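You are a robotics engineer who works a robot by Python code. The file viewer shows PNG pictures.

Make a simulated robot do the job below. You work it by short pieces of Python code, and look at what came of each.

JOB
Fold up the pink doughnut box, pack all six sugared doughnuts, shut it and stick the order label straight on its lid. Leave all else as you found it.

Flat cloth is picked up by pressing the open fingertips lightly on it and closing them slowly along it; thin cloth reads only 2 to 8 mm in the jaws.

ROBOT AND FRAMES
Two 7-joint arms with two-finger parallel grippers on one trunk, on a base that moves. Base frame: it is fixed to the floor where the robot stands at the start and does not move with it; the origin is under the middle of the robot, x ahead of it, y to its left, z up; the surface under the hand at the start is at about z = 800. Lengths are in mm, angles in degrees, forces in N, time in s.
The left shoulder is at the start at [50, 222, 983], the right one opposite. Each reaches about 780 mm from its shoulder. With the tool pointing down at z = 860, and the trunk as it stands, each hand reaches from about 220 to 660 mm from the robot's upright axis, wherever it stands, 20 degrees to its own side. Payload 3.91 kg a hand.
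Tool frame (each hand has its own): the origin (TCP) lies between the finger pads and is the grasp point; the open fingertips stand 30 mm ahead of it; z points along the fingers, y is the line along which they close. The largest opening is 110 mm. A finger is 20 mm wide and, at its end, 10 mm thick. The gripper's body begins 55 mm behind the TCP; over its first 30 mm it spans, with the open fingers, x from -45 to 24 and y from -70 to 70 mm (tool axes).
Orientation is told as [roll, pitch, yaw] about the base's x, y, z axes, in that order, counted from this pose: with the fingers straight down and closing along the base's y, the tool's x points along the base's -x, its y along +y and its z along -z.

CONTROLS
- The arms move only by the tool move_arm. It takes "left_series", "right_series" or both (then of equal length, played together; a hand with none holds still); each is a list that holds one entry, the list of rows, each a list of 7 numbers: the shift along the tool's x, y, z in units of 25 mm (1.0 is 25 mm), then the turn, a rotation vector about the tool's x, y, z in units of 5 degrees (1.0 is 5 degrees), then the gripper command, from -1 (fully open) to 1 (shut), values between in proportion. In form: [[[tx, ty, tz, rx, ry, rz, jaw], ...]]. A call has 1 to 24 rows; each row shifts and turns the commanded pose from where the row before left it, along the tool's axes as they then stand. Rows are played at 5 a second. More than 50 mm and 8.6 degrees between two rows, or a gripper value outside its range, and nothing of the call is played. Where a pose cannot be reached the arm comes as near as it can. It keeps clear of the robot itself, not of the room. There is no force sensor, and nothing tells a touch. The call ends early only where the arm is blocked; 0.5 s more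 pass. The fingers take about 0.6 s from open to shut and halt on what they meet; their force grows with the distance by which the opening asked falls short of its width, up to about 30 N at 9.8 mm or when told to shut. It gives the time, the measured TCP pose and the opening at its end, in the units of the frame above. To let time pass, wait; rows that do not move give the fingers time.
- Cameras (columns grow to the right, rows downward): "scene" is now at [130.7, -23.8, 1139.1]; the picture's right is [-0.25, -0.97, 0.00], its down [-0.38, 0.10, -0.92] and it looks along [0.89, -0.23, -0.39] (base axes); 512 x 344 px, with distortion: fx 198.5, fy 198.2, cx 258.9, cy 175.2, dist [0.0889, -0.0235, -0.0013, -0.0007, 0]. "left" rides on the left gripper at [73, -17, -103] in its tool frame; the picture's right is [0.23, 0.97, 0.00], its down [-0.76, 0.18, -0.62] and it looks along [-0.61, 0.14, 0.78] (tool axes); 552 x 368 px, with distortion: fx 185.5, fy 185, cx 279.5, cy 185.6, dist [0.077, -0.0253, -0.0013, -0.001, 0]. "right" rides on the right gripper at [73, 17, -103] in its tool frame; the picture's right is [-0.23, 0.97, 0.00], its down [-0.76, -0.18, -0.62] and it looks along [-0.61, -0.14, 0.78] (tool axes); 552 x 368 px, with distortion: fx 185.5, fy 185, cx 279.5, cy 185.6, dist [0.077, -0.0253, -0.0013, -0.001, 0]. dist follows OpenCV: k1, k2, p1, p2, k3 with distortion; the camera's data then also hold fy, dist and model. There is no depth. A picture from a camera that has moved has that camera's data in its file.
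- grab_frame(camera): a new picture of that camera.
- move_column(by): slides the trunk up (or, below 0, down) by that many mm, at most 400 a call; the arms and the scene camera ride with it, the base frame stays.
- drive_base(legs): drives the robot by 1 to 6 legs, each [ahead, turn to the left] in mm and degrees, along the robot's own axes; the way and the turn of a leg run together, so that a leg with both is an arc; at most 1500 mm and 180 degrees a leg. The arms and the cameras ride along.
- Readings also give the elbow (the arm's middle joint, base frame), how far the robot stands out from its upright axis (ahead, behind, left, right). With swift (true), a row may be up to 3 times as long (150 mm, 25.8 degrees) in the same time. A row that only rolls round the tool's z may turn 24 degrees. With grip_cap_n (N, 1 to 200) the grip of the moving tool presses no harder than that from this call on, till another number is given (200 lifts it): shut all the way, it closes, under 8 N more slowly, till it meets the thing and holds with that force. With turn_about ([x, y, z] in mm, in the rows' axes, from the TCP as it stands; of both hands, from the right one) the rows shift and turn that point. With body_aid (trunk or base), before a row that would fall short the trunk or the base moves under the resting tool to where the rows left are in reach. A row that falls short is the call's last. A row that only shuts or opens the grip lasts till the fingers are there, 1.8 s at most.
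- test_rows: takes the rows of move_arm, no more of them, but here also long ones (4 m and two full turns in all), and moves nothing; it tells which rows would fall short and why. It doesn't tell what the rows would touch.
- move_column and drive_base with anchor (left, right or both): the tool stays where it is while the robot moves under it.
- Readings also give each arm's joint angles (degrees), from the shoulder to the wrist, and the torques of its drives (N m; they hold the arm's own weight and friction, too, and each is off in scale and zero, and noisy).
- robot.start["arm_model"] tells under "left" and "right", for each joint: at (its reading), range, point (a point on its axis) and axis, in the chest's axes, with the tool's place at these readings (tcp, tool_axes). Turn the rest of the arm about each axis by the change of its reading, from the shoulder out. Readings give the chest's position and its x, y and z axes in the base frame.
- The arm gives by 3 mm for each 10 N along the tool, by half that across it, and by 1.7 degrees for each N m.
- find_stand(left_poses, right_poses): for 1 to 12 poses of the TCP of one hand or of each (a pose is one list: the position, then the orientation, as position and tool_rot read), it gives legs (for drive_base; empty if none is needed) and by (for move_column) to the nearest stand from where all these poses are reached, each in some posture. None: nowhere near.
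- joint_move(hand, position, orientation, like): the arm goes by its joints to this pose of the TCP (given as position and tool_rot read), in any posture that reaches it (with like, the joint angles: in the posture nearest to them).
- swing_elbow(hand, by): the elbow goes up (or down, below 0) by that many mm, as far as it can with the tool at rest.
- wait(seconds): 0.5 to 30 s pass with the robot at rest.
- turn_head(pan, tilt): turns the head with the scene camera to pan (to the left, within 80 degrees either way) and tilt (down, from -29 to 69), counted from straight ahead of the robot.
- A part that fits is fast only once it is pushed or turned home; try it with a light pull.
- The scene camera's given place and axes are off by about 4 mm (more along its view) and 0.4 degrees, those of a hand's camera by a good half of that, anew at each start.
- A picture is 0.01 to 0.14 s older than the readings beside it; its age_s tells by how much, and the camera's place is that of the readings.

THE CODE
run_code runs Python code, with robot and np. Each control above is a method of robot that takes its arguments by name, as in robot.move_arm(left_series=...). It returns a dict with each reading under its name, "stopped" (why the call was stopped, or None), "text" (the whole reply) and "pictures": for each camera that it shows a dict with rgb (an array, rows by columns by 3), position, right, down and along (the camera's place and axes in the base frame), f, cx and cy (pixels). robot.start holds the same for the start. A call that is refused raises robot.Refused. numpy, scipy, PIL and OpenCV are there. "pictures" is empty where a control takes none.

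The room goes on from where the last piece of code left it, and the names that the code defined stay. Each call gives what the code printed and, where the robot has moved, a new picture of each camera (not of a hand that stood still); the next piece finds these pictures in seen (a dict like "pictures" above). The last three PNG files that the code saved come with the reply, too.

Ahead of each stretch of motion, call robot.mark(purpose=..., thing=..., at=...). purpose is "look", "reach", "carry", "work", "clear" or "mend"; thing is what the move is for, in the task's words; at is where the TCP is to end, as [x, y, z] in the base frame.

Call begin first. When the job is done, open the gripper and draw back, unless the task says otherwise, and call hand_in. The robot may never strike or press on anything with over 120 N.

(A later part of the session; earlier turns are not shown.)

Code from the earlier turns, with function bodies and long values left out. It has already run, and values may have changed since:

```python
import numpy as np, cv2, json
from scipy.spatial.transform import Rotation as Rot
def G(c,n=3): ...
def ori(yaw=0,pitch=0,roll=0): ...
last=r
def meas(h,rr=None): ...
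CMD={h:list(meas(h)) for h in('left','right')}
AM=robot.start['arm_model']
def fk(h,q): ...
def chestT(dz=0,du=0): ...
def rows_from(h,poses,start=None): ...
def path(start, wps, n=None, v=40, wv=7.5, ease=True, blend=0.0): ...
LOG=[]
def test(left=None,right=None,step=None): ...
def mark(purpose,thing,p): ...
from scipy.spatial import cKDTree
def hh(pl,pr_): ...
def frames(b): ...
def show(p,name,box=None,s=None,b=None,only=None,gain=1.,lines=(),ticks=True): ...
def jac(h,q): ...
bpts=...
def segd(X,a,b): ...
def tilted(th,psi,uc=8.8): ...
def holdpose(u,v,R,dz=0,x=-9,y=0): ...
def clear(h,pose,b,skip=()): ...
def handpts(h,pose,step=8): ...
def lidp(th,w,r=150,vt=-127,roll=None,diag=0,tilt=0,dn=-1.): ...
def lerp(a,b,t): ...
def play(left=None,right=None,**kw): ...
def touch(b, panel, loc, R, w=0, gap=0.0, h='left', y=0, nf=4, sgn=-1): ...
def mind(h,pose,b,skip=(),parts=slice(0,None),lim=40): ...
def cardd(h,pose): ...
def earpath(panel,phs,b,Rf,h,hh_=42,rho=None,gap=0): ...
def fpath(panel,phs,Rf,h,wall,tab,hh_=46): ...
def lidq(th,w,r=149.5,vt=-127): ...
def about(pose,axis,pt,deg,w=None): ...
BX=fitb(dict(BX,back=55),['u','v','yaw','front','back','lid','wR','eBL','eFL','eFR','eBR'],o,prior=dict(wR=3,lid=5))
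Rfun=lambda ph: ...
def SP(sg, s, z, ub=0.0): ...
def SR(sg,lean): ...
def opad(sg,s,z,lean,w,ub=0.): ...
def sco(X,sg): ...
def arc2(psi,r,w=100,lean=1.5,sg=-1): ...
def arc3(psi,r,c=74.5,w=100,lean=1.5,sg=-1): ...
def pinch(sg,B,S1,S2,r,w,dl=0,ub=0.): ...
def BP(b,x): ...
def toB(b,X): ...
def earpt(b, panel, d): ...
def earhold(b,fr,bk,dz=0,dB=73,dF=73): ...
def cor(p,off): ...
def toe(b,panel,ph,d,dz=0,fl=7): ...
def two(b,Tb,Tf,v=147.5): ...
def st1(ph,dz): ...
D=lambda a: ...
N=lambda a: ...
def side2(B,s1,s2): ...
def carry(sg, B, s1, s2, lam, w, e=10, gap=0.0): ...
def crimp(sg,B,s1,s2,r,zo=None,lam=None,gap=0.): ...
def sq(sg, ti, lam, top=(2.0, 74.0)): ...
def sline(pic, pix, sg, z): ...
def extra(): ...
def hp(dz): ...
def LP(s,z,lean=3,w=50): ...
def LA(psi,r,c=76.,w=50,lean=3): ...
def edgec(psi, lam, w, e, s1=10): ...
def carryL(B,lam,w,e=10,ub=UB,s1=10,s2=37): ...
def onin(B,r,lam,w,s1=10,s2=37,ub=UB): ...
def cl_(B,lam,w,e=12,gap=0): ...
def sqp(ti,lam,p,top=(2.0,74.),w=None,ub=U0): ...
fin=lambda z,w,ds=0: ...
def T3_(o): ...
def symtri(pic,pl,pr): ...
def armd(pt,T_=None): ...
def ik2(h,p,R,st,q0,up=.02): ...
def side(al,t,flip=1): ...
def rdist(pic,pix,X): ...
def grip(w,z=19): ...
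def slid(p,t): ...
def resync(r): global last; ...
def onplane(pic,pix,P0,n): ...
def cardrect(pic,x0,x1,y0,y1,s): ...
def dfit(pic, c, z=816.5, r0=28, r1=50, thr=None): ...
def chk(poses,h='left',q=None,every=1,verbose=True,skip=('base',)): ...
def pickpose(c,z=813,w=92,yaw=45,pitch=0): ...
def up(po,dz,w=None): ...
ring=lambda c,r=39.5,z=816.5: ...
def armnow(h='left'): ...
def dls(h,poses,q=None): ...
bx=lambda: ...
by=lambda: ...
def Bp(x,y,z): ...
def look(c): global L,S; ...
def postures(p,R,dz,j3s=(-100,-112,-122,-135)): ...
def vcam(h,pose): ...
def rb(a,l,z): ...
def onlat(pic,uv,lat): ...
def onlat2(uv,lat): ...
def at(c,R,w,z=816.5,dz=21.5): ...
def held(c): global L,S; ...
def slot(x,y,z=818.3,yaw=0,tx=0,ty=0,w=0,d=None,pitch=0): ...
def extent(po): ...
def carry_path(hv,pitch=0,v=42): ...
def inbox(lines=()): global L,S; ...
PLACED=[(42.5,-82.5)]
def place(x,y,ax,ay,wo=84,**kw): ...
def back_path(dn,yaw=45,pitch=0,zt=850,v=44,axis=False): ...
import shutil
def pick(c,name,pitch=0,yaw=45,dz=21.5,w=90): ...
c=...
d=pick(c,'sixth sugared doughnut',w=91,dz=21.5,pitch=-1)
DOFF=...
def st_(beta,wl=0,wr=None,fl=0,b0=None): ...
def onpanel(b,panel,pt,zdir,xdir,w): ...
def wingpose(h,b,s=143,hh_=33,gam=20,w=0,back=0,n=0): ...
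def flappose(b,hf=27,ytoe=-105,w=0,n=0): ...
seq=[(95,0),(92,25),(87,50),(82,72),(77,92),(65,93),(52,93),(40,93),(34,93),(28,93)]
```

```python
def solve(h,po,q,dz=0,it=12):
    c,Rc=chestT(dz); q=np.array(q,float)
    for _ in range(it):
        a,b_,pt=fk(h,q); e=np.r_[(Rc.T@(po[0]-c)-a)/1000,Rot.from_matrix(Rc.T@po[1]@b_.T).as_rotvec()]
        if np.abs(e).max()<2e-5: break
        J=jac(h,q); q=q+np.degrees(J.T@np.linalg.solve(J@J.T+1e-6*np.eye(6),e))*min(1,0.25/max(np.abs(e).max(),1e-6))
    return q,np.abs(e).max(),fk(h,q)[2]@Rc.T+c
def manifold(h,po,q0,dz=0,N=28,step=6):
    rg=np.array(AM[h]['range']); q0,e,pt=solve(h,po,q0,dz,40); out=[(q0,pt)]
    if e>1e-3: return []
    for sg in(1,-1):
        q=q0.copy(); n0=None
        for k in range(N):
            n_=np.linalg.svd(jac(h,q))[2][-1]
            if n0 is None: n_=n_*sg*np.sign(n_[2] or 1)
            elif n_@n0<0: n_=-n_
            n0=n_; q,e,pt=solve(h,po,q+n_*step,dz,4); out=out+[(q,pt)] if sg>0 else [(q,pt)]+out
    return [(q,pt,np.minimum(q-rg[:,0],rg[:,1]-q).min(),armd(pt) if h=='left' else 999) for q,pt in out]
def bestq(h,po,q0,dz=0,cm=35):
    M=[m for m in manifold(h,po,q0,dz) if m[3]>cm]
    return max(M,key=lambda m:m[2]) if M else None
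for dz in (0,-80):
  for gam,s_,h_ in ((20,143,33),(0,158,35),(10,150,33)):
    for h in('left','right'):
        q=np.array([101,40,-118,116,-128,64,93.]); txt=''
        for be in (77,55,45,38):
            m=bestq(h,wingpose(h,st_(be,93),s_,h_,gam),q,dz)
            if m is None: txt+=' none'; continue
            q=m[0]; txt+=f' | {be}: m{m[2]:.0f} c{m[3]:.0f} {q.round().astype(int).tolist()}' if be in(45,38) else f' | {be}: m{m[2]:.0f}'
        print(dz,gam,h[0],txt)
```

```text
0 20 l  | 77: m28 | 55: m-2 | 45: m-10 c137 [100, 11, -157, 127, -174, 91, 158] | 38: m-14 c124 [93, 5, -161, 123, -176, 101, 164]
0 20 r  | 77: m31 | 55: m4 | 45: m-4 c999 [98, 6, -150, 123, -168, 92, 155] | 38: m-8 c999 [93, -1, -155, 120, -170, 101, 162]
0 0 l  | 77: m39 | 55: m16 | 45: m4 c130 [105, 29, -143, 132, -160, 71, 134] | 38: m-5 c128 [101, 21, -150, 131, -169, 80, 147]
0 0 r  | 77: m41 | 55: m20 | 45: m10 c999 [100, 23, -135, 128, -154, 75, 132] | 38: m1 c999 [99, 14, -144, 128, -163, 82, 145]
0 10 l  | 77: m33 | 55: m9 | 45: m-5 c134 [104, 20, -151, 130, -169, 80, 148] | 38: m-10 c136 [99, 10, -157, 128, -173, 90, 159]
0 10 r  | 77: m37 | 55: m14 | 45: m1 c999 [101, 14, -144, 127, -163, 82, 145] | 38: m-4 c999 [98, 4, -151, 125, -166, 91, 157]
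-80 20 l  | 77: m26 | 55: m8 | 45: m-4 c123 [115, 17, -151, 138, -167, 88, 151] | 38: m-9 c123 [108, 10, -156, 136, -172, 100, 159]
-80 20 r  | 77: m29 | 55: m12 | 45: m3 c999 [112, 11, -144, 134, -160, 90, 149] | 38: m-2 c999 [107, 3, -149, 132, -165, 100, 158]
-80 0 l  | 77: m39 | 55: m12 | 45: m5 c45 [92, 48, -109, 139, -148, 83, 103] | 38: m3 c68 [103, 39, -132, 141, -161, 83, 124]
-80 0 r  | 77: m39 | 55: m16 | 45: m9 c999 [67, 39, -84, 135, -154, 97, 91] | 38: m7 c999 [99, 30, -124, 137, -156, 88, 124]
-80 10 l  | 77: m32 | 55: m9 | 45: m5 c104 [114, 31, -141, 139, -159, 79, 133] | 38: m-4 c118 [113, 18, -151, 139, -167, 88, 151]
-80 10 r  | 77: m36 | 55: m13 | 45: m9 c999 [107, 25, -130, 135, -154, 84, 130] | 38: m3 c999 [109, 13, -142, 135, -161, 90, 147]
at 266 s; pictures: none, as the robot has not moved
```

```python
WG=dict(s=154,hh_=35,gam=6)
def wseq(h,seq,w=0,b0=None): return [wingpose(h,st_(be,ph,b0=b0),w=w,**WG) for be,ph in seq]
seq=[(95,0),(93,25),(89,50),(84,72),(78,92),(68,93),(58,93),(52,93),(48,93),(45,93),(42,93),(39,93)]
preL=wingpose('left',st_(95),w=26,back=55,**WG); preR=wingpose('right',st_(95),w=26,back=55,**WG)
c0=tuple(CMD['left']); cR=tuple(CMD['right'])
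AL=[up(c0,90),(Bp(10,170,1040),ori(25),40),preL]; AR=[cR,cR,preR]
t=robot.test_rows(left_series=[rows_from('left',AL+wseq('left',seq))],right_series=[rows_from('right',AR+wseq('right',seq))]); print(t['text'])
for be,ph in seq[::2]: print(be,ph,mind('left',wingpose('left',st_(be,ph),w=2.6,**WG),st_(be,ph),skip=('wL',),lim=20))
q=np.array([100,23,-135,128,-154,75,132.])
for q0 in (q,np.array([80,60,-90,90,-60,70,0.]),np.array([60,60,-60,90,0,80,0.])):
  print('start',q0)
  qq=q0
  for be,fl in ((47,0),(43,35),(36,70),(25,100),(12,96)):
    po=flappose(st_(be,90,fl=fl)); M=manifold('right',po,qq)
    m=max(M,key=lambda m:m[2]); qq=m[0]; print('  ',be,fl,toB(BX,po[0])[0].round(),'m',round(m[2]),qq.round().astype(int),'elbow',toB(BX,m[1][3])[0].round())
```

```text
left hand would fall short: row 13, 14, 15 (row 13: joint 3, 5 at its end (1 is at the shoulder); short by 4.0 mm and 1.0 degrees; another posture of the arm reaches the last pose; with body_aid the robot looks for a place from which the rows are in reach)
95 0 {'flap': 8}
89 50 {'flap': 15}
78 92 {'flap': 12}
58 93 {'flap': 11}
48 93 {'flap': 11}
42 93 {'flap': 11}
start [ 100.   23. -135.  128. -154.   75.  132.]
   47 0 [ -47. -135.  224.] m 4 [  94   47 -142   95 -142  -61  168] elbow [-190. -452.  441.]
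   43 35 [ -64. -135.  200.] m 14 [  85   50 -133   95 -149  -58  129] elbow [-205. -464.  410.]
   36 70 [ -74. -135.  164.] m 14 [  78   49 -131   91 -150  -59   84] elbow [-204. -458.  385.]
   25 100 [ -76. -135.  123.] m 14 [  73   44 -133   84 -147  -63   39] elbow [-193. -439.  361.]
   12 96 [ -85. -135.   84.] m 16 [  65   41 -130   76 -148  -66   28] elbow [-196. -427.  330.]
start [ 80.  60. -90.  90. -60.  70.   0.]
   47 0 [ -47. -135.  224.] m 49 [ 19  42 -30  95 -46  65  49] elbow [-314. -435.  230.]
   43 35 [ -64. -135.  200.] m 48 [ 14  42 -29  96 -46  65   6] elbow [-331. -434.  223.]
   36 70 [ -74. -135.  164.] m 53 [ 17  45 -40  91 -38  62 -47] elbow [-326. -445.  235.]
   25 100 [ -76. -135.  123.] m 57 [  39   51  -79   84   -8   58 -114] elbow [-274. -461.  284.]
   12 96 [ -85. -135.   84.] m 52 [  27   45  -66   76  -19   63 -120] elbow [-295. -440.  245.]
start [ 60.  60. -60.  90.   0.  80.   0.]
   47 0 [ -47. -135.  224.] m 49 [ 19  42 -30  95 -45  65  49] elbow [-314. -435.  231.]
   43 35 [ -64. -135.  200.] m 48 [ 14  42 -30  96 -46  65   6] elbow [-330. -434.  224.]
   36 70 [ -74. -135.  164.] m 53 [ 17  45 -40  91 -38  62 -47] elbow [-326. -446.  236.]
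   25 100 [ -76. -135.  123.] m 57 [  39   51  -80   84   -8   58 -114] elbow [-273. -461.  284.]
   12 96 [ -85. -135.   84.] m 52 [  27   45  -66   76  -19   63 -120] elbow [-295. -440.  245.]
at 266 s; pictures: scene
```

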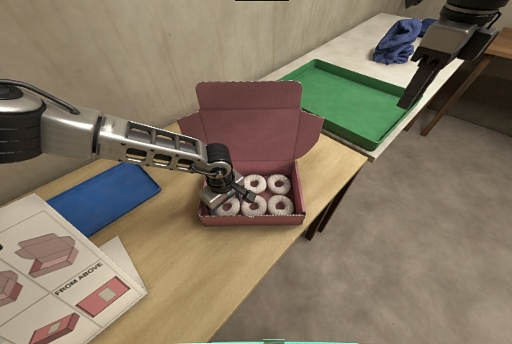

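```python
b50=st_(50,90)
def qpose(h,q,w):
    c,Rc=chestT(); a,b_,pt=fk(h,q); return (Rc@a+c,Rc@b_,w),pt@Rc.T+c
A=path(tuple(CMD['right']),[preR]+wseq('right',seq[:8])+[wingpose('right',b50,w=12,back=50,**WG)]); qs=dls('right',A)[-1][0]; print('after retreat',qs.round())
lw=wingpose('left',b50,w=2.6,**WG)
for outw in (0,35):
  s0=wingpose('right',b50,w=12,back=50,**WG); s0=(s0[0]-by()*outw,s0[1],12); q0=solve('right',s0,qs)[0]
  for ytoe in (-150,-170):
    e0=flappose(b50,ytoe=ytoe,w=26)
    M=[m for m in manifold('right',e0,np.array([19,42,-30,95,-46,65,49.])) if m[2]>25]
    for m in M[::5]:
        mi=[];hh_=[];dev=0
        for t_ in np.linspace(0,1,15):
            po,pt=qpose('right',q0*(1-t_)+m[0]*t_,20); d_=mind('right',po,b50,lim=500); mi.append(min(d_.values())); dev=max(dev,np.linalg.norm(po[0]-(s0[0]*(1-t_)+e0[0]*t_)))
        print(outw,ytoe,m[0].round().astype(int),'dq',np.abs(m[0]-q0).max().round(),'dev',round(dev),mi)
```

```text
after retreat [  99.   29. -126.  137. -152.   84.  122.]
0 -150 [  82   58 -121   91   18   62    7] dq 169.0 dev 178 [14, 14, 37, 41, 38, 36, 34, 40, 51, 61, 56, 47, 44, 27, 26]
0 -150 [  68   61 -100   91    5   61   16] dq 157.0 dev 161 [14, 7, 34, 36, 33, 27, 27, 32, 43, 44, 42, 36, 38, 24, 26]
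0 -150 [ 52  61 -79  91  -6  61  25] dq 145.0 dev 148 [14, 5, 24, 26, 28, 21, 16, 20, 30, 27, 27, 24, 34, 20, 26]
0 -150 [ 37  58 -58  91 -19  62  34] dq 133.0 dev 138 [14, 6, 18, 15, 16, 16, 7, 4, 11, 10, 11, 11, 32, 15, 26]
0 -150 [ 25  51 -38  91 -32  67  44] dq 119.0 dev 129 [14, 11, 14, 8, 3, 3, 2, 2, 1, 2, 1, 3, 19, 9, 26]
0 -150 [ 17  41 -20  91 -47  75  54] dq 106.0 dev 126 [14, 7, 11, 16, 5, 2, 3, 1, 1, 3, 2, 2, 1, 2, 26]
0 -150 [ 13  27  -4  91 -62  86  62] dq 122.0 dev 133 [14, 8, 17, 13, 8, 1, 2, 1, 2, 2, 1, 1, 1, 3, 26]
0 -170 [  83   60 -121   89   17   65    8] dq 168.0 dev 175 [14, 16, 36, 39, 37, 36, 37, 44, 58, 68, 66, 57, 60, 33, 45]
0 -170 [  68   63 -100   89    5   64   16] dq 157.0 dev 159 [14, 8, 32, 33, 31, 27, 30, 37, 49, 51, 51, 45, 54, 29, 45]
0 -170 [ 52  62 -79  89  -6  64  25] dq 146.0 dev 146 [14, 3, 23, 29, 25, 18, 19, 26, 38, 33, 37, 33, 49, 25, 45]
0 -170 [ 37  60 -57  89 -18  66  33] dq 134.0 dev 137 [14, 5, 16, 18, 20, 12, 5, 8, 20, 14, 20, 20, 39, 19, 45]
0 -170 [ 24  53 -37  89 -31  70  43] dq 121.0 dev 128 [14, 11, 14, 9, 3, 7, 4, 2, 3, 2, 2, 7, 25, 12, 45]
0 -170 [ 16  43 -19  89 -46  77  53] dq 107.0 dev 124 [14, 6, 9, 16, 6, 2, 2, 1, 1, 2, 2, 5, 6, 1, 45]
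0 -170 [ 13  29  -2  89 -61  89  61] dq 124.0 dev 132 [14, 7, 15, 9, 4, 3, 2, 2, 1, 1, 2, 2, 2, 4, 45]
35 -150 [  82   58 -121   91   18   62    7] dq 173.0 dev 180 [18, 39, 52, 58, 57, 56, 56, 62, 70, 74, 68, 56, 51, 30, 26]
35 -150 [  68   61 -100   91    5   61   16] dq 161.0 dev 163 [18, 35, 46, 49, 49, 49, 50, 54, 62, 57, 54, 44, 46, 26, 26]
35 -150 [ 52  61 -79  91  -6  61  25] dq 149.0 dev 149 [18, 31, 41, 40, 39, 37, 37, 42, 44, 39, 39, 32, 41, 22, 26]
35 -150 [ 37  58 -58  91 -19  62  34] dq 137.0 dev 137 [18, 22, 29, 31, 28, 23, 22, 23, 24, 19, 21, 17, 36, 17, 26]
35 -150 [ 25  51 -38  91 -32  67  44] dq 124.0 dev 127 [18, 14, 11, 24, 18, 11, 3, 2, 3, 3, 2, 2, 22, 10, 26]
35 -150 [ 17  41 -20  91 -47  75  54] dq 110.0 dev 122 [18, 5, 4, 14, 13, 6, 2, 2, 2, 2, 2, 2, 3, 1, 26]
35 -150 [ 13  27  -4  91 -62  86  62] dq 126.0 dev 129 [18, 7, 5, 6, 2, 3, 2, 1, 0, 2, 1, 2, 2, 3, 26]
35 -170 [  83   60 -121   89   17   65    8] dq 172.0 dev 178 [18, 38, 52, 58, 58, 58, 60, 67, 78, 82, 75, 66, 67, 36, 45]
35 -170 [  68   63 -100   89    5   64   16] dq 161.0 dev 161 [18, 34, 45, 49, 50, 51, 52, 58, 69, 65, 59, 55, 61, 32, 45]
35 -170 [ 52  62 -79  89  -6  64  25] dq 150.0 dev 148 [18, 32, 41, 40, 40, 39, 41, 48, 49, 48, 45, 43, 54, 28, 45]
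35 -170 [ 37  60 -57  89 -18  66  33] dq 138.0 dev 137 [18, 24, 31, 29, 27, 25, 25, 31, 26, 29, 31, 29, 43, 22, 45]
35 -170 [ 24  53 -37  89 -31  70  43] dq 125.0 dev 126 [18, 15, 13, 23, 15, 9, 4, 6, 2, 3, 7, 12, 29, 14, 45]
35 -170 [ 16  43 -19  89 -46  77  53] dq 112.0 dev 121 [18, 6, 5, 9, 13, 5, 3, 1, 2, 1, 3, 9, 8, 3, 45]
35 -170 [ 13  29  -2  89 -61  89  61] dq 128.0 dev 128 [18, 5, 8, 2, 2, 1, 3, 1, 2, 2, 1, 1, 2, 3, 45]
at 266 s; pictures: none, as the robot has not moved
```

```python
b95=st_(95); BT=cKDTree(np.vstack(list(bpts(b95,5).values())))
offL=np.array([.3,.6,-.5]); offR=np.array([1.3,-.4,.5])
preL=cor(wingpose('left',b95,w=24,back=52,**WG),offL); preR=cor(wingpose('right',b95,w=24,back=52,**WG),offR)
c0=tuple(CMD['left']); cR=tuple(CMD['right']); a=up(c0,30)
WL=[(Bp(-30,92,935),ori(3),84),(Bp(15,172,1045),ori(28),50),(preL[0]+[0,0,18]+by()*14-bx()*32,lerp(preL,(0,ori(28),0),.2)[1],28),preL]
PL=path(c0,[a],n=2,ease=False)+path(a,WL,v=40,blend=.8)
PL=[(p_,R_,w_) for p_,R_,w_ in PL]
chk(PL)
PR=path(cR,[(preR[0]+[0,0,35]-by()*25-bx()*20,lerp(preR,cR,.2)[1],28),preR],n=len(PL),blend=.8)
print([min(mind('right',po,b95,lim=500).values()) for po in PR],[round(hh(a_,b_)) for a_,b_ in zip(PL,PR)])
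test(left=PL,right=PR)
```

```text
0 [-15. 110. 855.] q [  83   24 -120   94 -102   60  -59] elb [  84.  326. 1199.] armcard,handcard,armbox,handbox,jmargin,reach (90, 201, 96, 6, 27, 427)
1 [-15. 110. 870.] q [  85   24 -119   96 -100   62  -58] elb [  87.  329. 1208.] armcard,handcard,armbox,handbox,jmargin,reach (98, 201, 97, 6, 28, 421)
2 [-12. 110. 886.] q [  87   26 -118   98  -99   63  -59] elb [  91.  335. 1217.] armcard,handcard,armbox,handbox,jmargin,reach (105, 201, 95, 7, 29, 415)
3 [ -3. 111. 916.] q [  90   29 -116  100  -95   65  -60] elb [  97.  348. 1234.] armcard,handcard,armbox,handbox,jmargin,reach (117, 200, 91, 13, 31, 407)
4 [ 14. 115. 951.] q [  94   33 -114  101  -91   67  -60] elb [ 103.  367. 1252.] armcard,handcard,armbox,handbox,jmargin,reach (130, 195, 84, 47, 33, 402)
5 [ 38. 122. 981.] q [  97   36 -113  101  -88   71  -58] elb [ 107.  386. 1267.] armcard,handcard,armbox,handbox,jmargin,reach (142, 187, 82, 56, 34, 402)
6 [  63.  129. 1012.] q [ 101   39 -112  100  -84   74  -56] elb [ 109.  403. 1280.] armcard,handcard,armbox,handbox,jmargin,reach (155, 179, 91, 51, 35, 406)
7 [  88.  131. 1042.] q [ 104   41 -111   97  -81   77  -54] elb [ 108.  413. 1291.] armcard,handcard,armbox,handbox,jmargin,reach (170, 177, 104, 47, 36, 418)
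8 [ 113.  120. 1068.] q [ 105   40 -109   88  -76   81  -56] elb [ 106.  405. 1297.] armcard,handcard,armbox,handbox,jmargin,reach (176, 195, 114, 31, 34, 450)
9 [ 137.  100. 1087.] q [ 104   35 -107   76  -71   85  -57] elb [ 102.  384. 1300.] armcard,handcard,armbox,handbox,jmargin,reach (178, 223, 125, 23, 30, 487)
10 [ 151.   79. 1087.] q [ 102   30 -107   65  -69   86  -59] elb [  95.  358. 1294.] armcard,handcard,armbox,handbox,jmargin,reach (175, 246, 122, 20, 29, 515)
11 [ 156.   66. 1080.] q [ 101   27 -107   59  -68   86  -60] elb [  91.  341. 1288.] armcard,handcard,armbox,handbox,jmargin,reach (171, 257, 114, 17, 29, 529)
min [ 90 177  82   6  27 402] maxreach 529
[152, 142, 129, 114, 99, 85, 73, 62, 49, 34, 20, 16] [305, 291, 277, 263, 245, 233, 222, 201, 182, 170, 159, 150]
every row is in reach
at 266 s; pictures: scene
```

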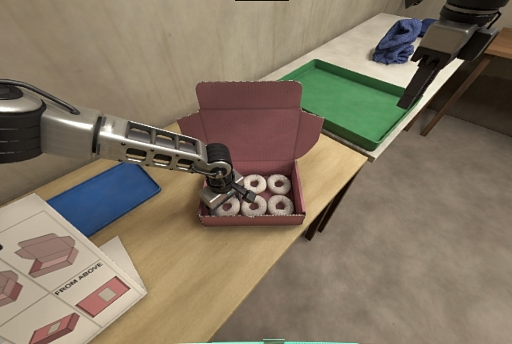

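```python
mark('reach','the wings of the lid',wingpose('left',b95,**WG)[0])
play(left=PL,right=PR,grip_cap_n=200)
L=G('left',4); Rr=G('right',4); S=G('scene',4)
LO=['lid','flap','wL','wR','back','tL','tR']
show(L,'l.png',(100,0,460,240),3.6,b95,only=LO,gain=1.2); show(Rr,'r.png',(100,0,460,240),3.6,b95,only=LO,gain=1.2); show(S,'s.png',(140,20,370,240),4.5,b95,only=LO+['front'])
```

```text
left p [ 156.6   66.9 1078.3] rpy [ 5.1  6.  45.7] w 23.7 | meas-cmd [ 0.2  1.2 -1.9] [ 0.   0.1 -0. ] q [ 101   27 -107   60  -68   86  -60] elb [  91.  343. 1284.]
right p [ -82.8 -176.  1080.4] rpy [  -5.4    6.2 -135.3] w 24.0 | meas-cmd [ 1.2 -1.6  1.2] [0.4 0.1 0. ] q [  98   22 -101   57  -71   89  -56] elb [-363. -130. 1278.]
t 269.5 chest [-377.  327. 1240.] stopped None
at 270 s; pictures: scene, right, left, l.png, r.png, s.png
```

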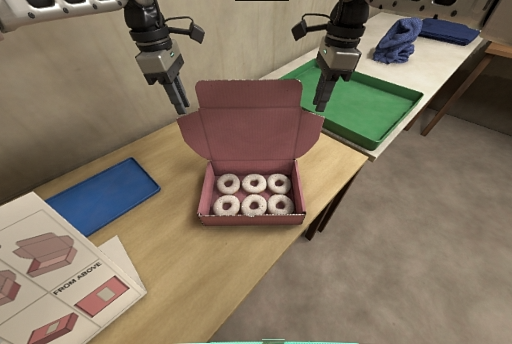

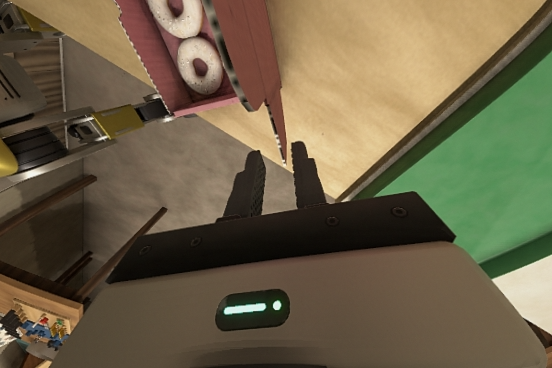

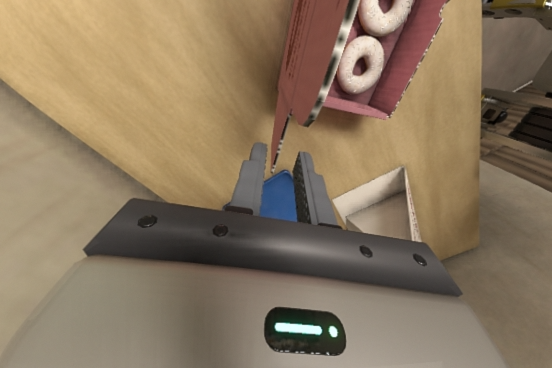

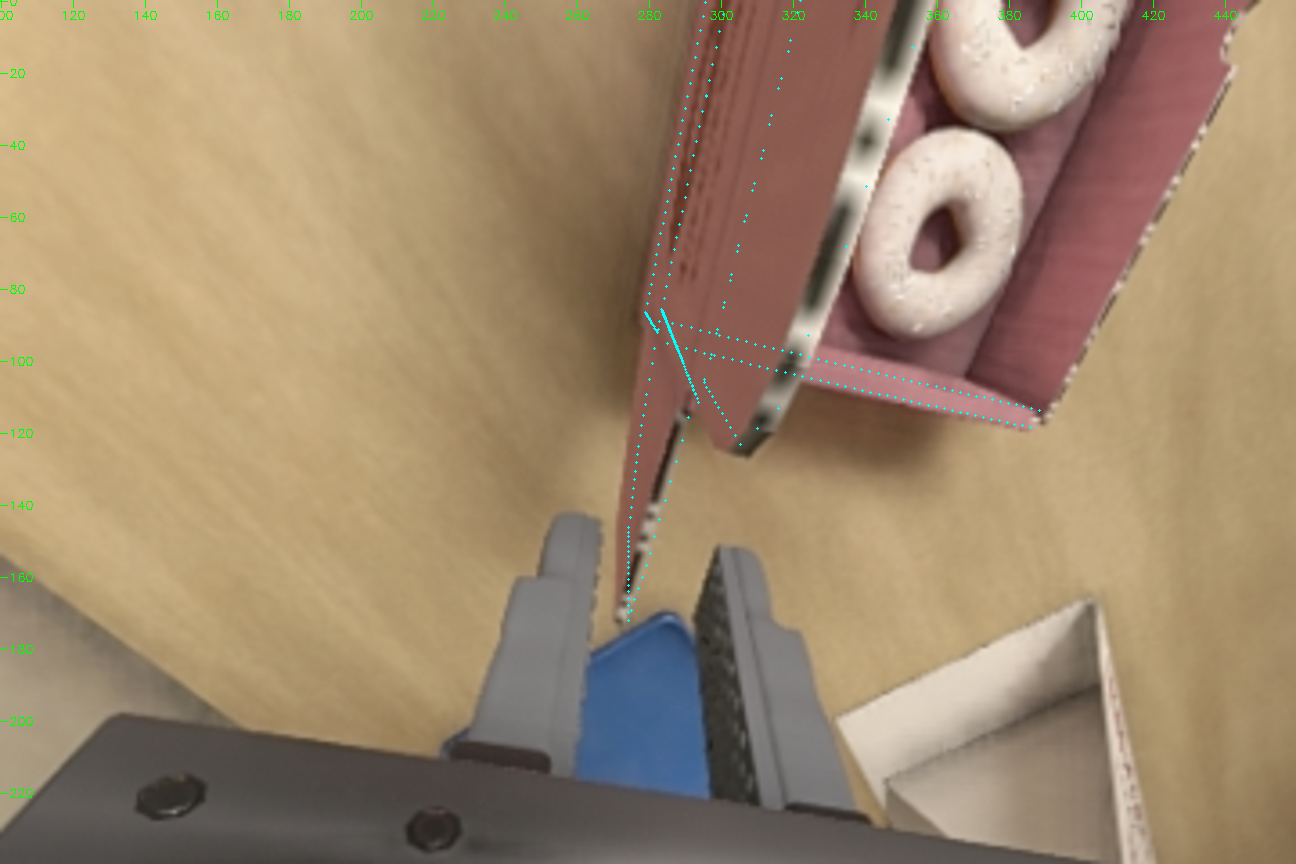

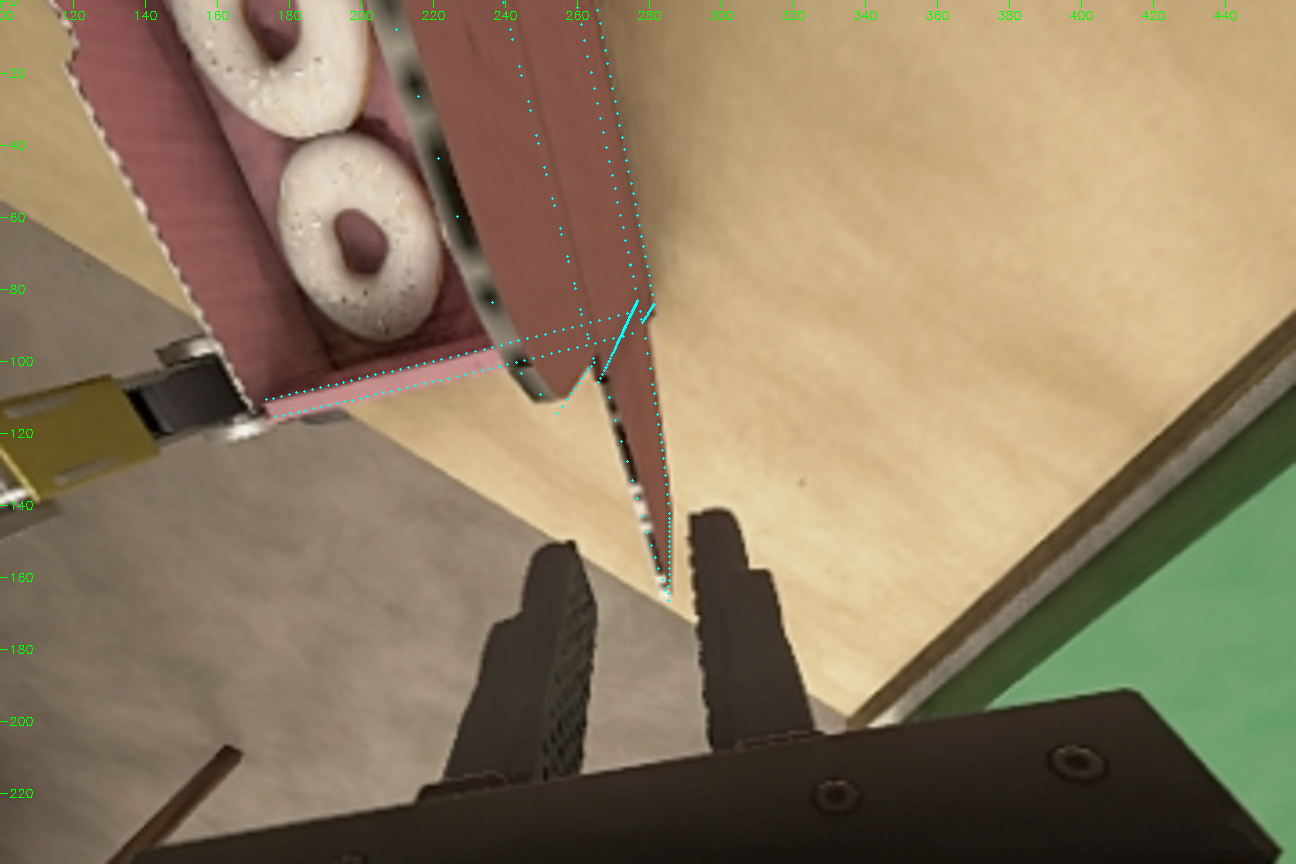

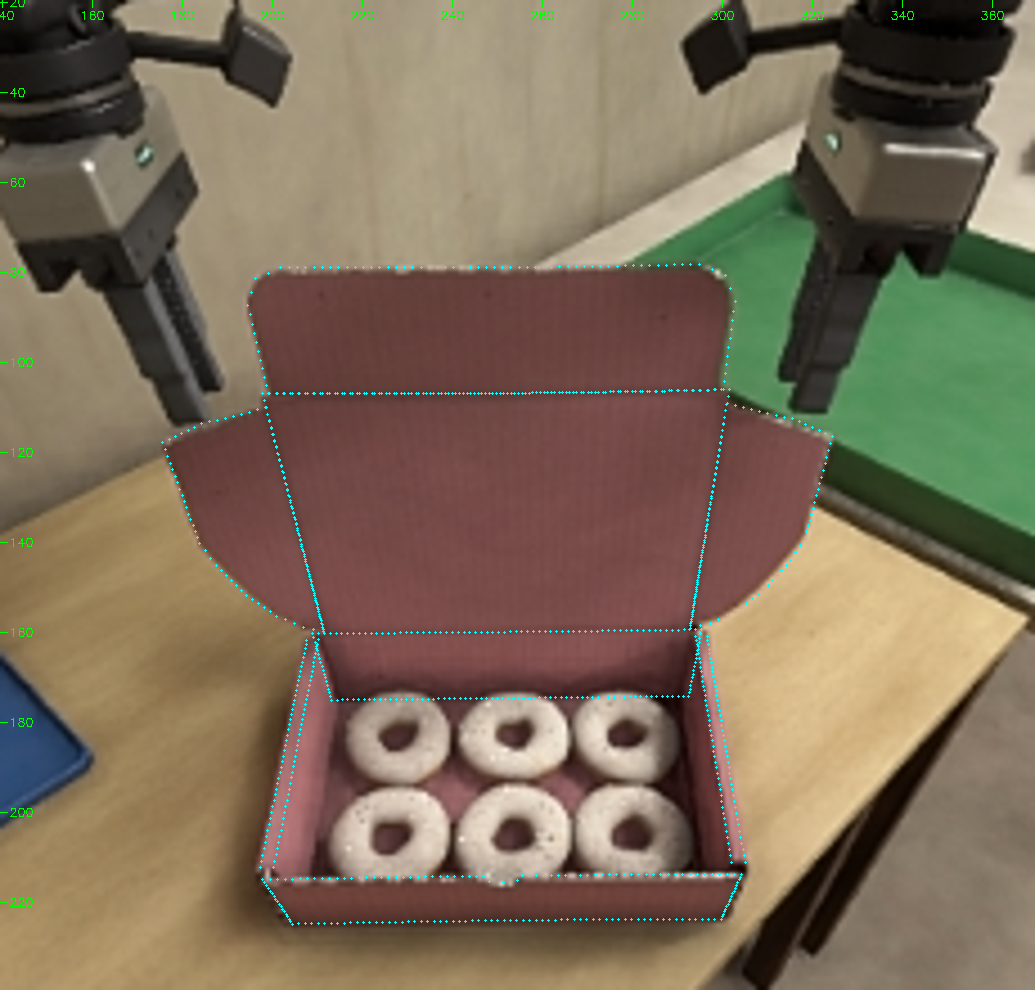

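```python
offL=-1.7*bx()+1.0*by()+[0,0,-1.2]; offR=2.2*bx()-.8*by()+[0,0,.9]
gL=cor(wingpose('left',b95,w=24,**WG),offL); gR=cor(wingpose('right',b95,w=24,**WG),offR)
PL=path(tuple(CMD['left']),[gL],n=3); PR=path(tuple(CMD['right']),[gR],n=3)
PL[-1]=(gL[0],gL[1],16); PR[-1]=(gR[0],gR[1],16)
play(left=PL+[(gL[0],gL[1],0)],right=PR+[(gR[0],gR[1],0)]); l0=last
L=G('left',4); Rr=G('right',4); S=G('scene',4)
show(L,'l.png',(100,0,460,240),3,b95,only=LO,gain=1.2); show(Rr,'r.png',(100,0,460,240),3,b95,only=LO,gain=1.2); show(S,'s.png',(140,20,370,240),4,b95,only=LO+['front'])
```

```text
left p [ 152.    64.8 1029. ] rpy [ 5.   5.9 45.7] w 2.1 | meas-cmd [ 1.8  1.1 -0.4] [ 0.  -0.1 -0. ] q [  96   27 -108   61  -70   81  -59] elb [  90.  342. 1265.]
right p [ -80.8 -166.4 1029.8] rpy [  -5.     6.  -135.2] w 2.2 | meas-cmd [ 2.3 -0.8  2.5] [-0.  -0.   0.1] q [  94   22 -104   59  -72   82  -55] elb [-362. -130. 1255.]
t 271.0 chest [-377.  327. 1242.] stopped None
at 271 s; pictures: scene, right, left, l.png, r.png, s.png
```

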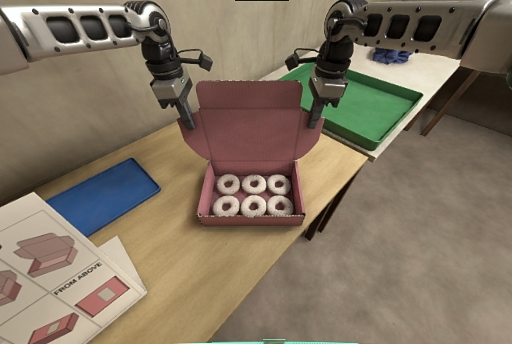

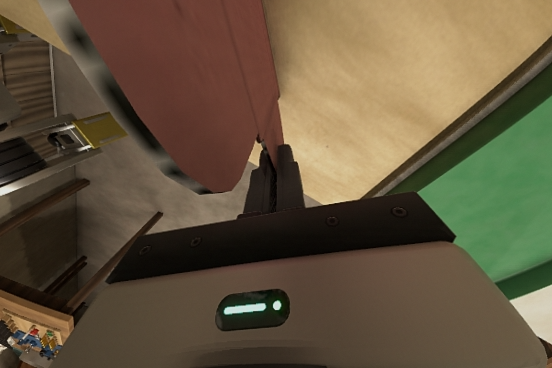

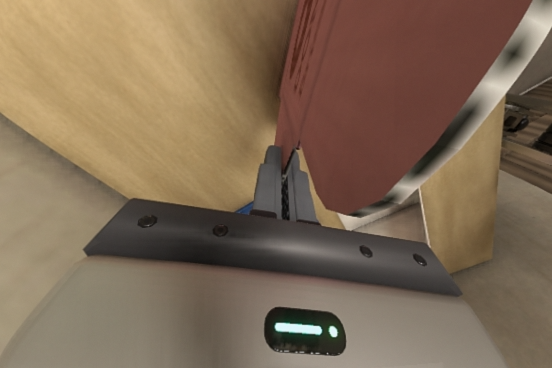

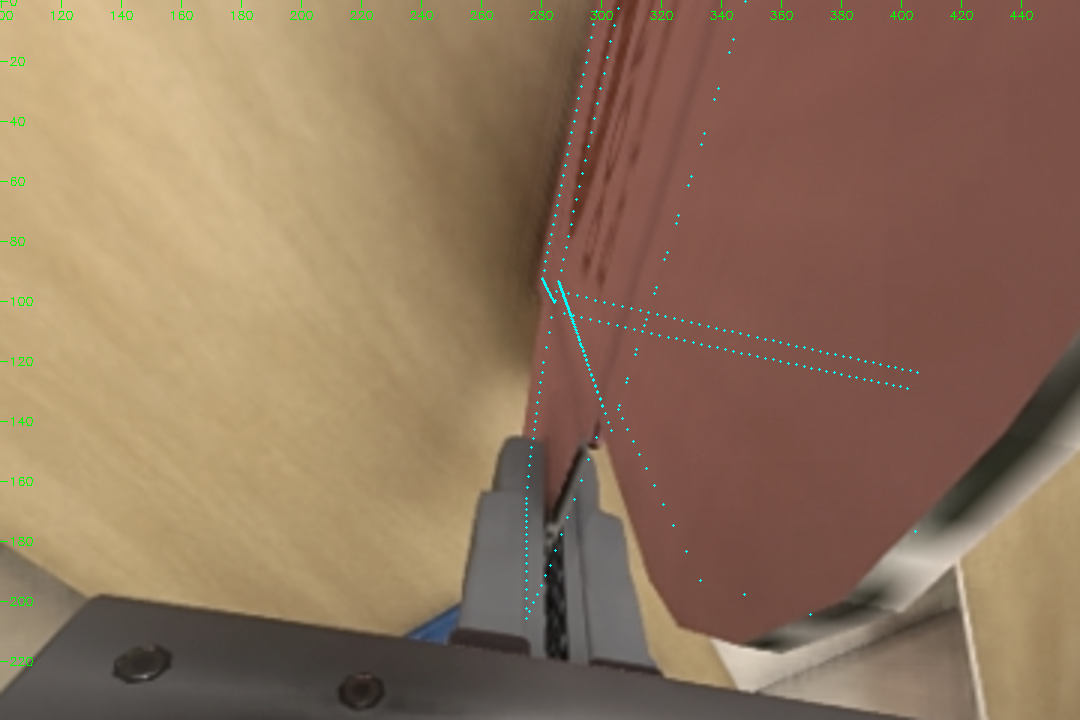

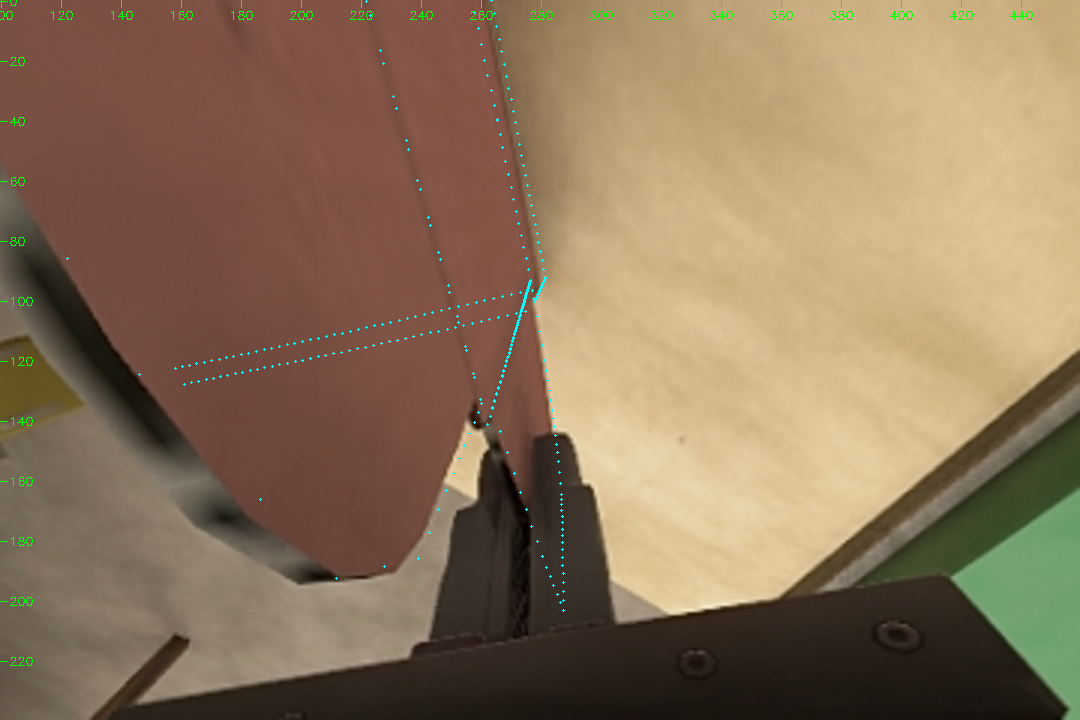

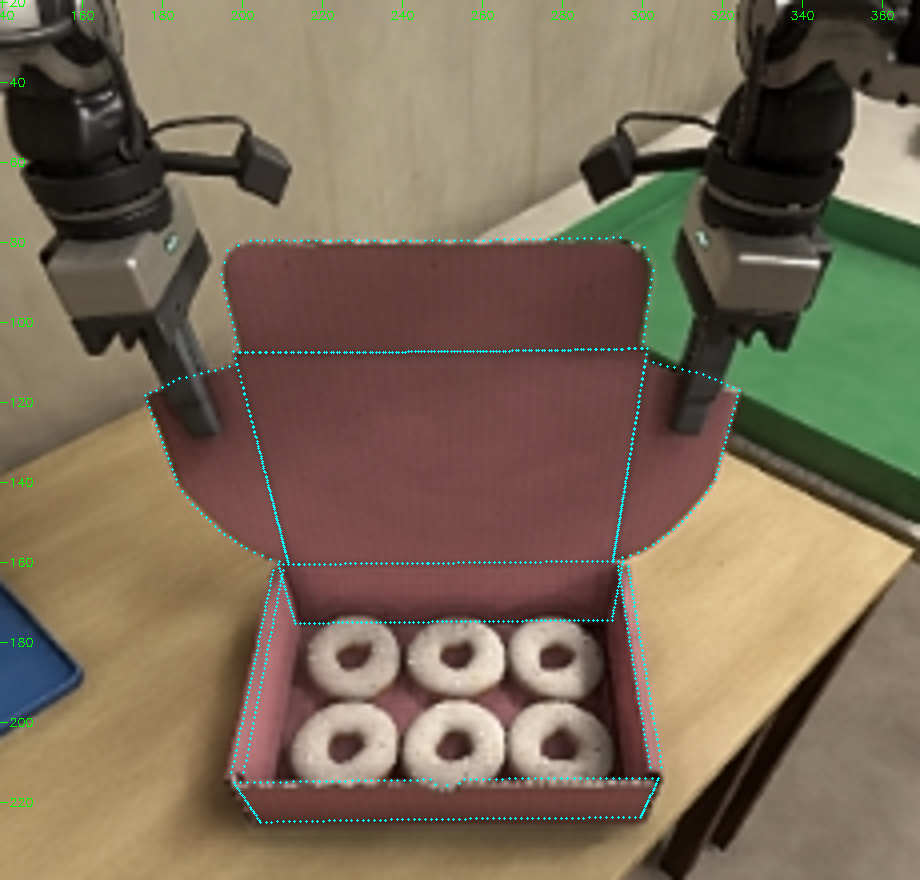

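```python
def eased(n): 
    wt=np.ones(n); wt[0]=wt[-1]=.4; wt[1]=wt[-2]=.8; return np.cumsum(wt)/wt.sum()
ts=eased(15); sq=[(95-14*t_**1.6,94*t_) for t_ in ts]
PL=[cor(p_,offL) for p_ in wseq('left',sq)]; PR=[cor(p_,offR) for p_ in wseq('right',sq)]
mark('work','fold in the wings of the lid',PL[-1][0])
play(left=PL,right=PR)
b_=st_(81,94)
def three(b_,box=(100,0,460,240),sbox=(140,20,370,240)):
    global L,Rr,S
    L=G('left',4); Rr=G('right',4); S=G('scene',4)
    show(L,'l.png',box,3.4,b_,only=LO+['front'],gain=1.2); show(Rr,'r.png',box,3.4,b_,only=LO+['front'],gain=1.2); show(S,'s.png',sbox,4.5,b_,only=LO+['front'])
three(b_)
```

```text
left p [  72.1   89.8 1022.7] rpy [  0.6  15.  139.2] w 2.1 | meas-cmd [-0.6  1.9  0.1] [ 0.  -0.  -0.1] q [ 109   34 -122  103  -94   61   73] elb [  96.  382. 1317.]
right p [-109.4  -88.6 1021.4] rpy [ -0.7  15.1 131.2] w 2.2 | meas-cmd [-1.6 -0.3  0.9] [-0.1 -0.1  0.1] q [ 106   28 -117  101  -95   64   78] elb [-399. -140. 1305.]
t 274.4 chest [-377.  327. 1242.] stopped None
at 274 s; pictures: scene, right, left, l.png, r.png, s.png
```

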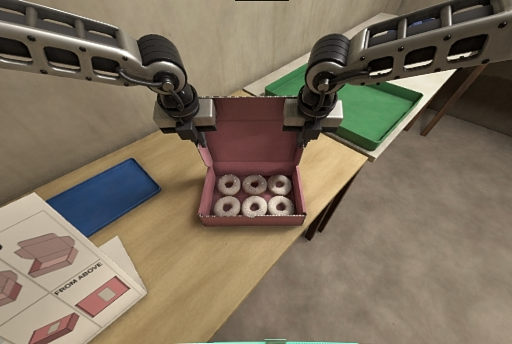

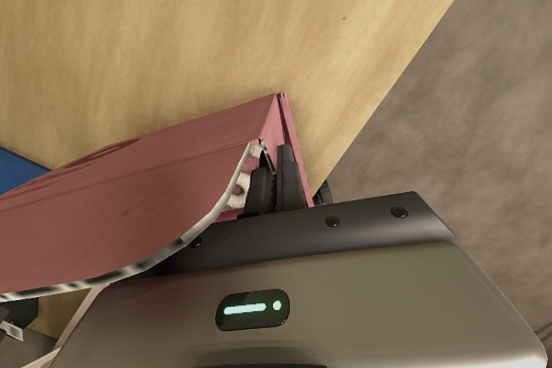

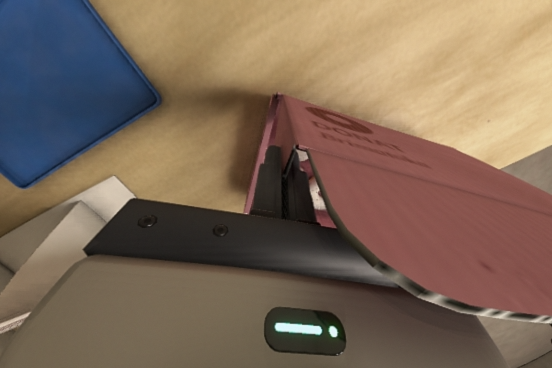

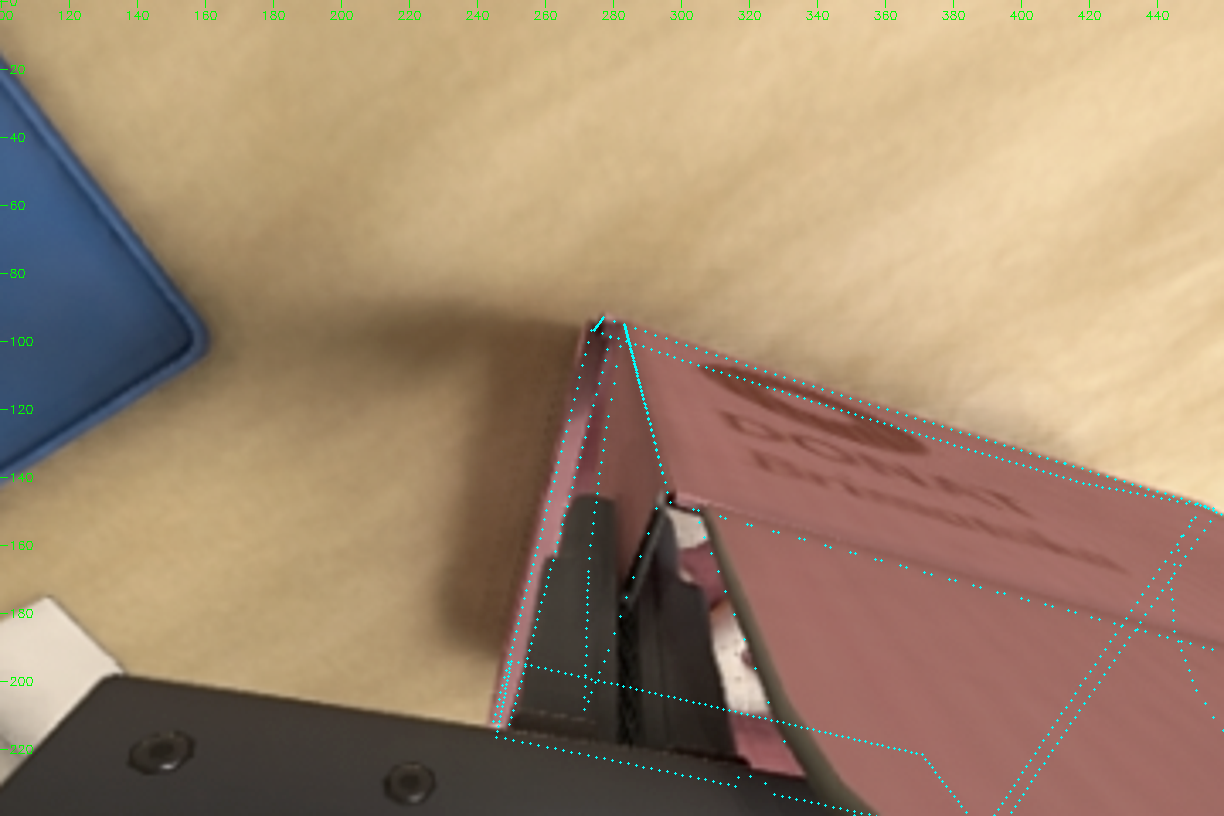

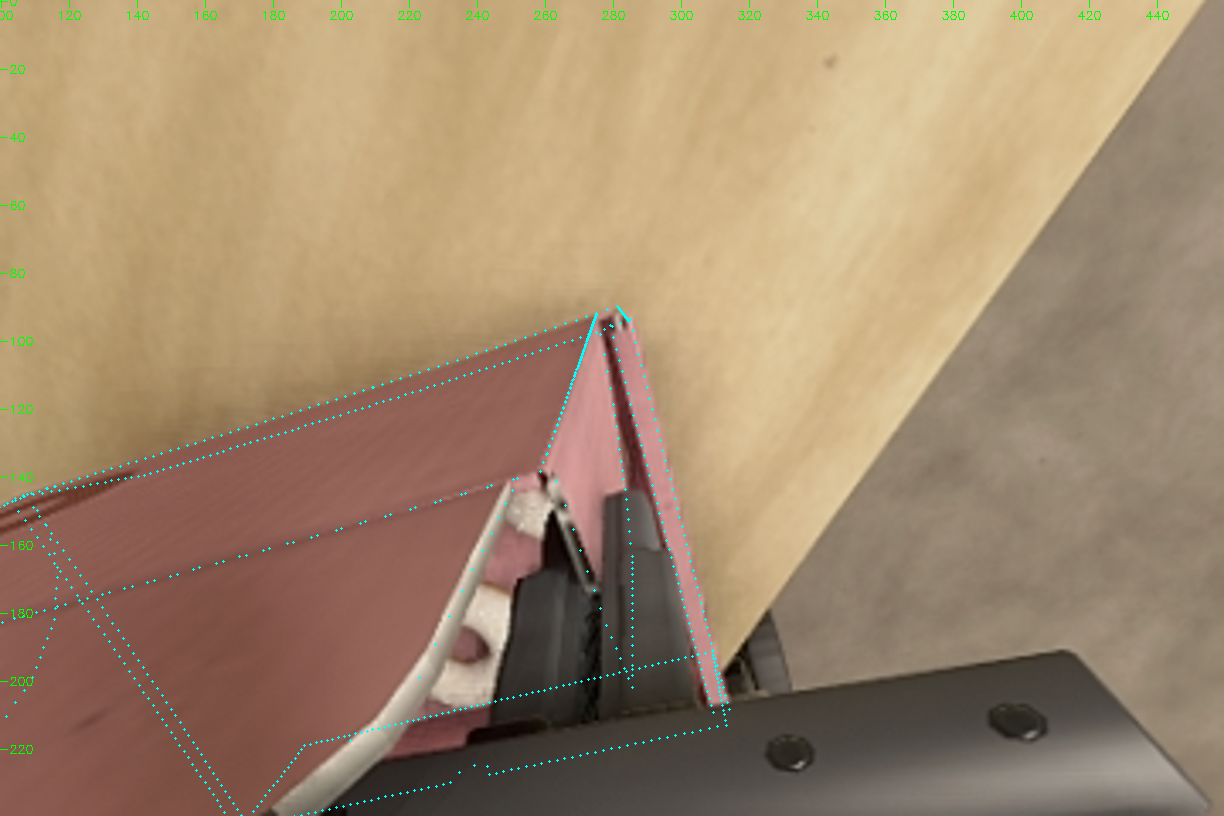

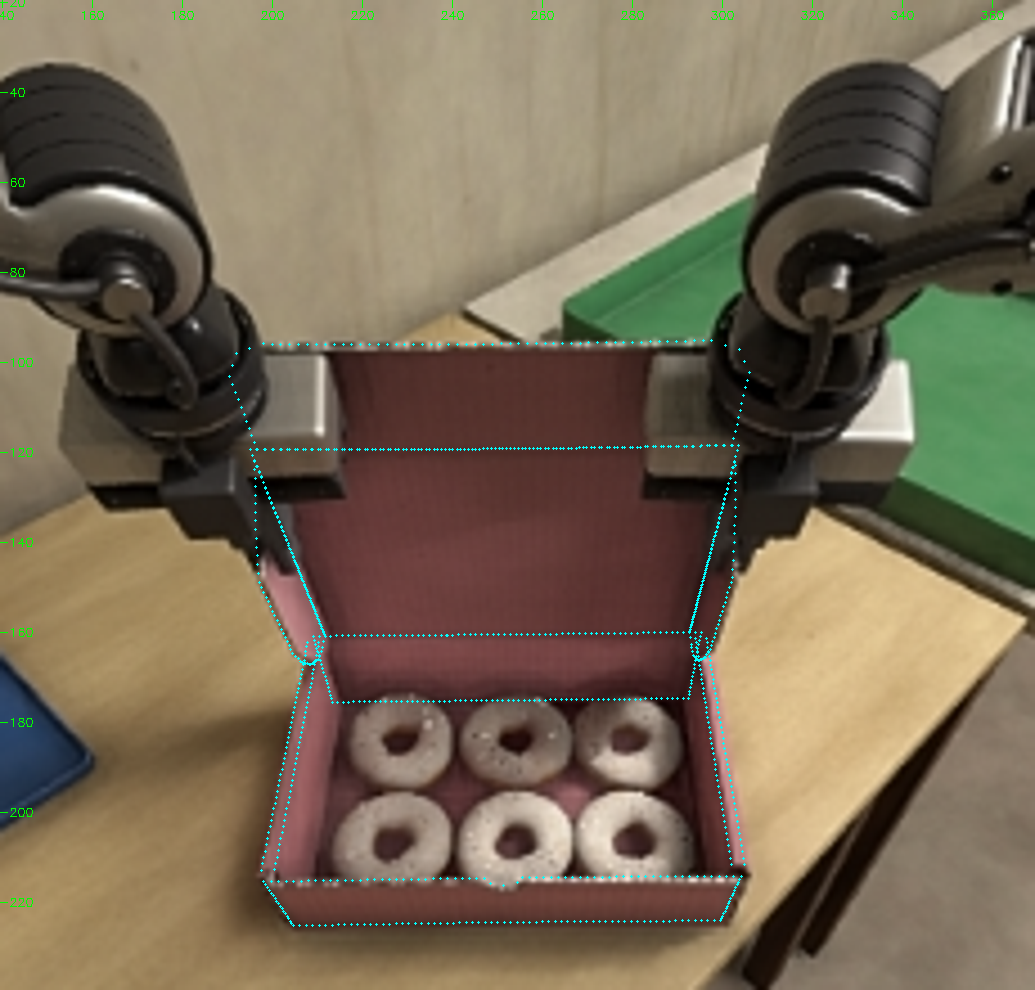

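```python
ts=eased(9); sq=[(81-31*t_,94-1.5*t_) for t_ in ts]
PL=[cor(p_,offL) for p_ in wseq('left',sq)]; PR=[cor(p_,offR) for p_ in wseq('right',sq)]
t=test(left=PL,right=PR)
if 'every row is in reach' in t['text']:
    mark('work','lower the lid, wings inside the box',PL[-1][0])
    play(left=PL,right=PR); print('arm-card',armd(armnow()))
    b_=st_(50,92.5); three(b_,box=(140,40,420,240),sbox=(160,100,350,240))
```

```text
every row is in reach
left p [ 26.1 134.9 970.8] rpy [  2.7  46.1 139.3] w 2.1 | meas-cmd [ 0.4 -1.  -0.6] [-0.3  0.1  0.2] q [  95   39 -129  131 -160   75  119] elb [ 107.  403. 1252.]
right p [-157.3  -43.6  971. ] rpy [ -2.3  45.9 131.5] w 2.2 | meas-cmd [-1.2 -1.9  1.7] [ 0.   0.  -0.1] q [  96   27 -129  128 -155   78  124] elb [-393. -145. 1261.]
t 276.5 chest [-377.  326. 1244.] stopped None
arm-card 103.84749104925723
at 277 s; pictures: scene, right, left, l.png, r.png, s.png
```

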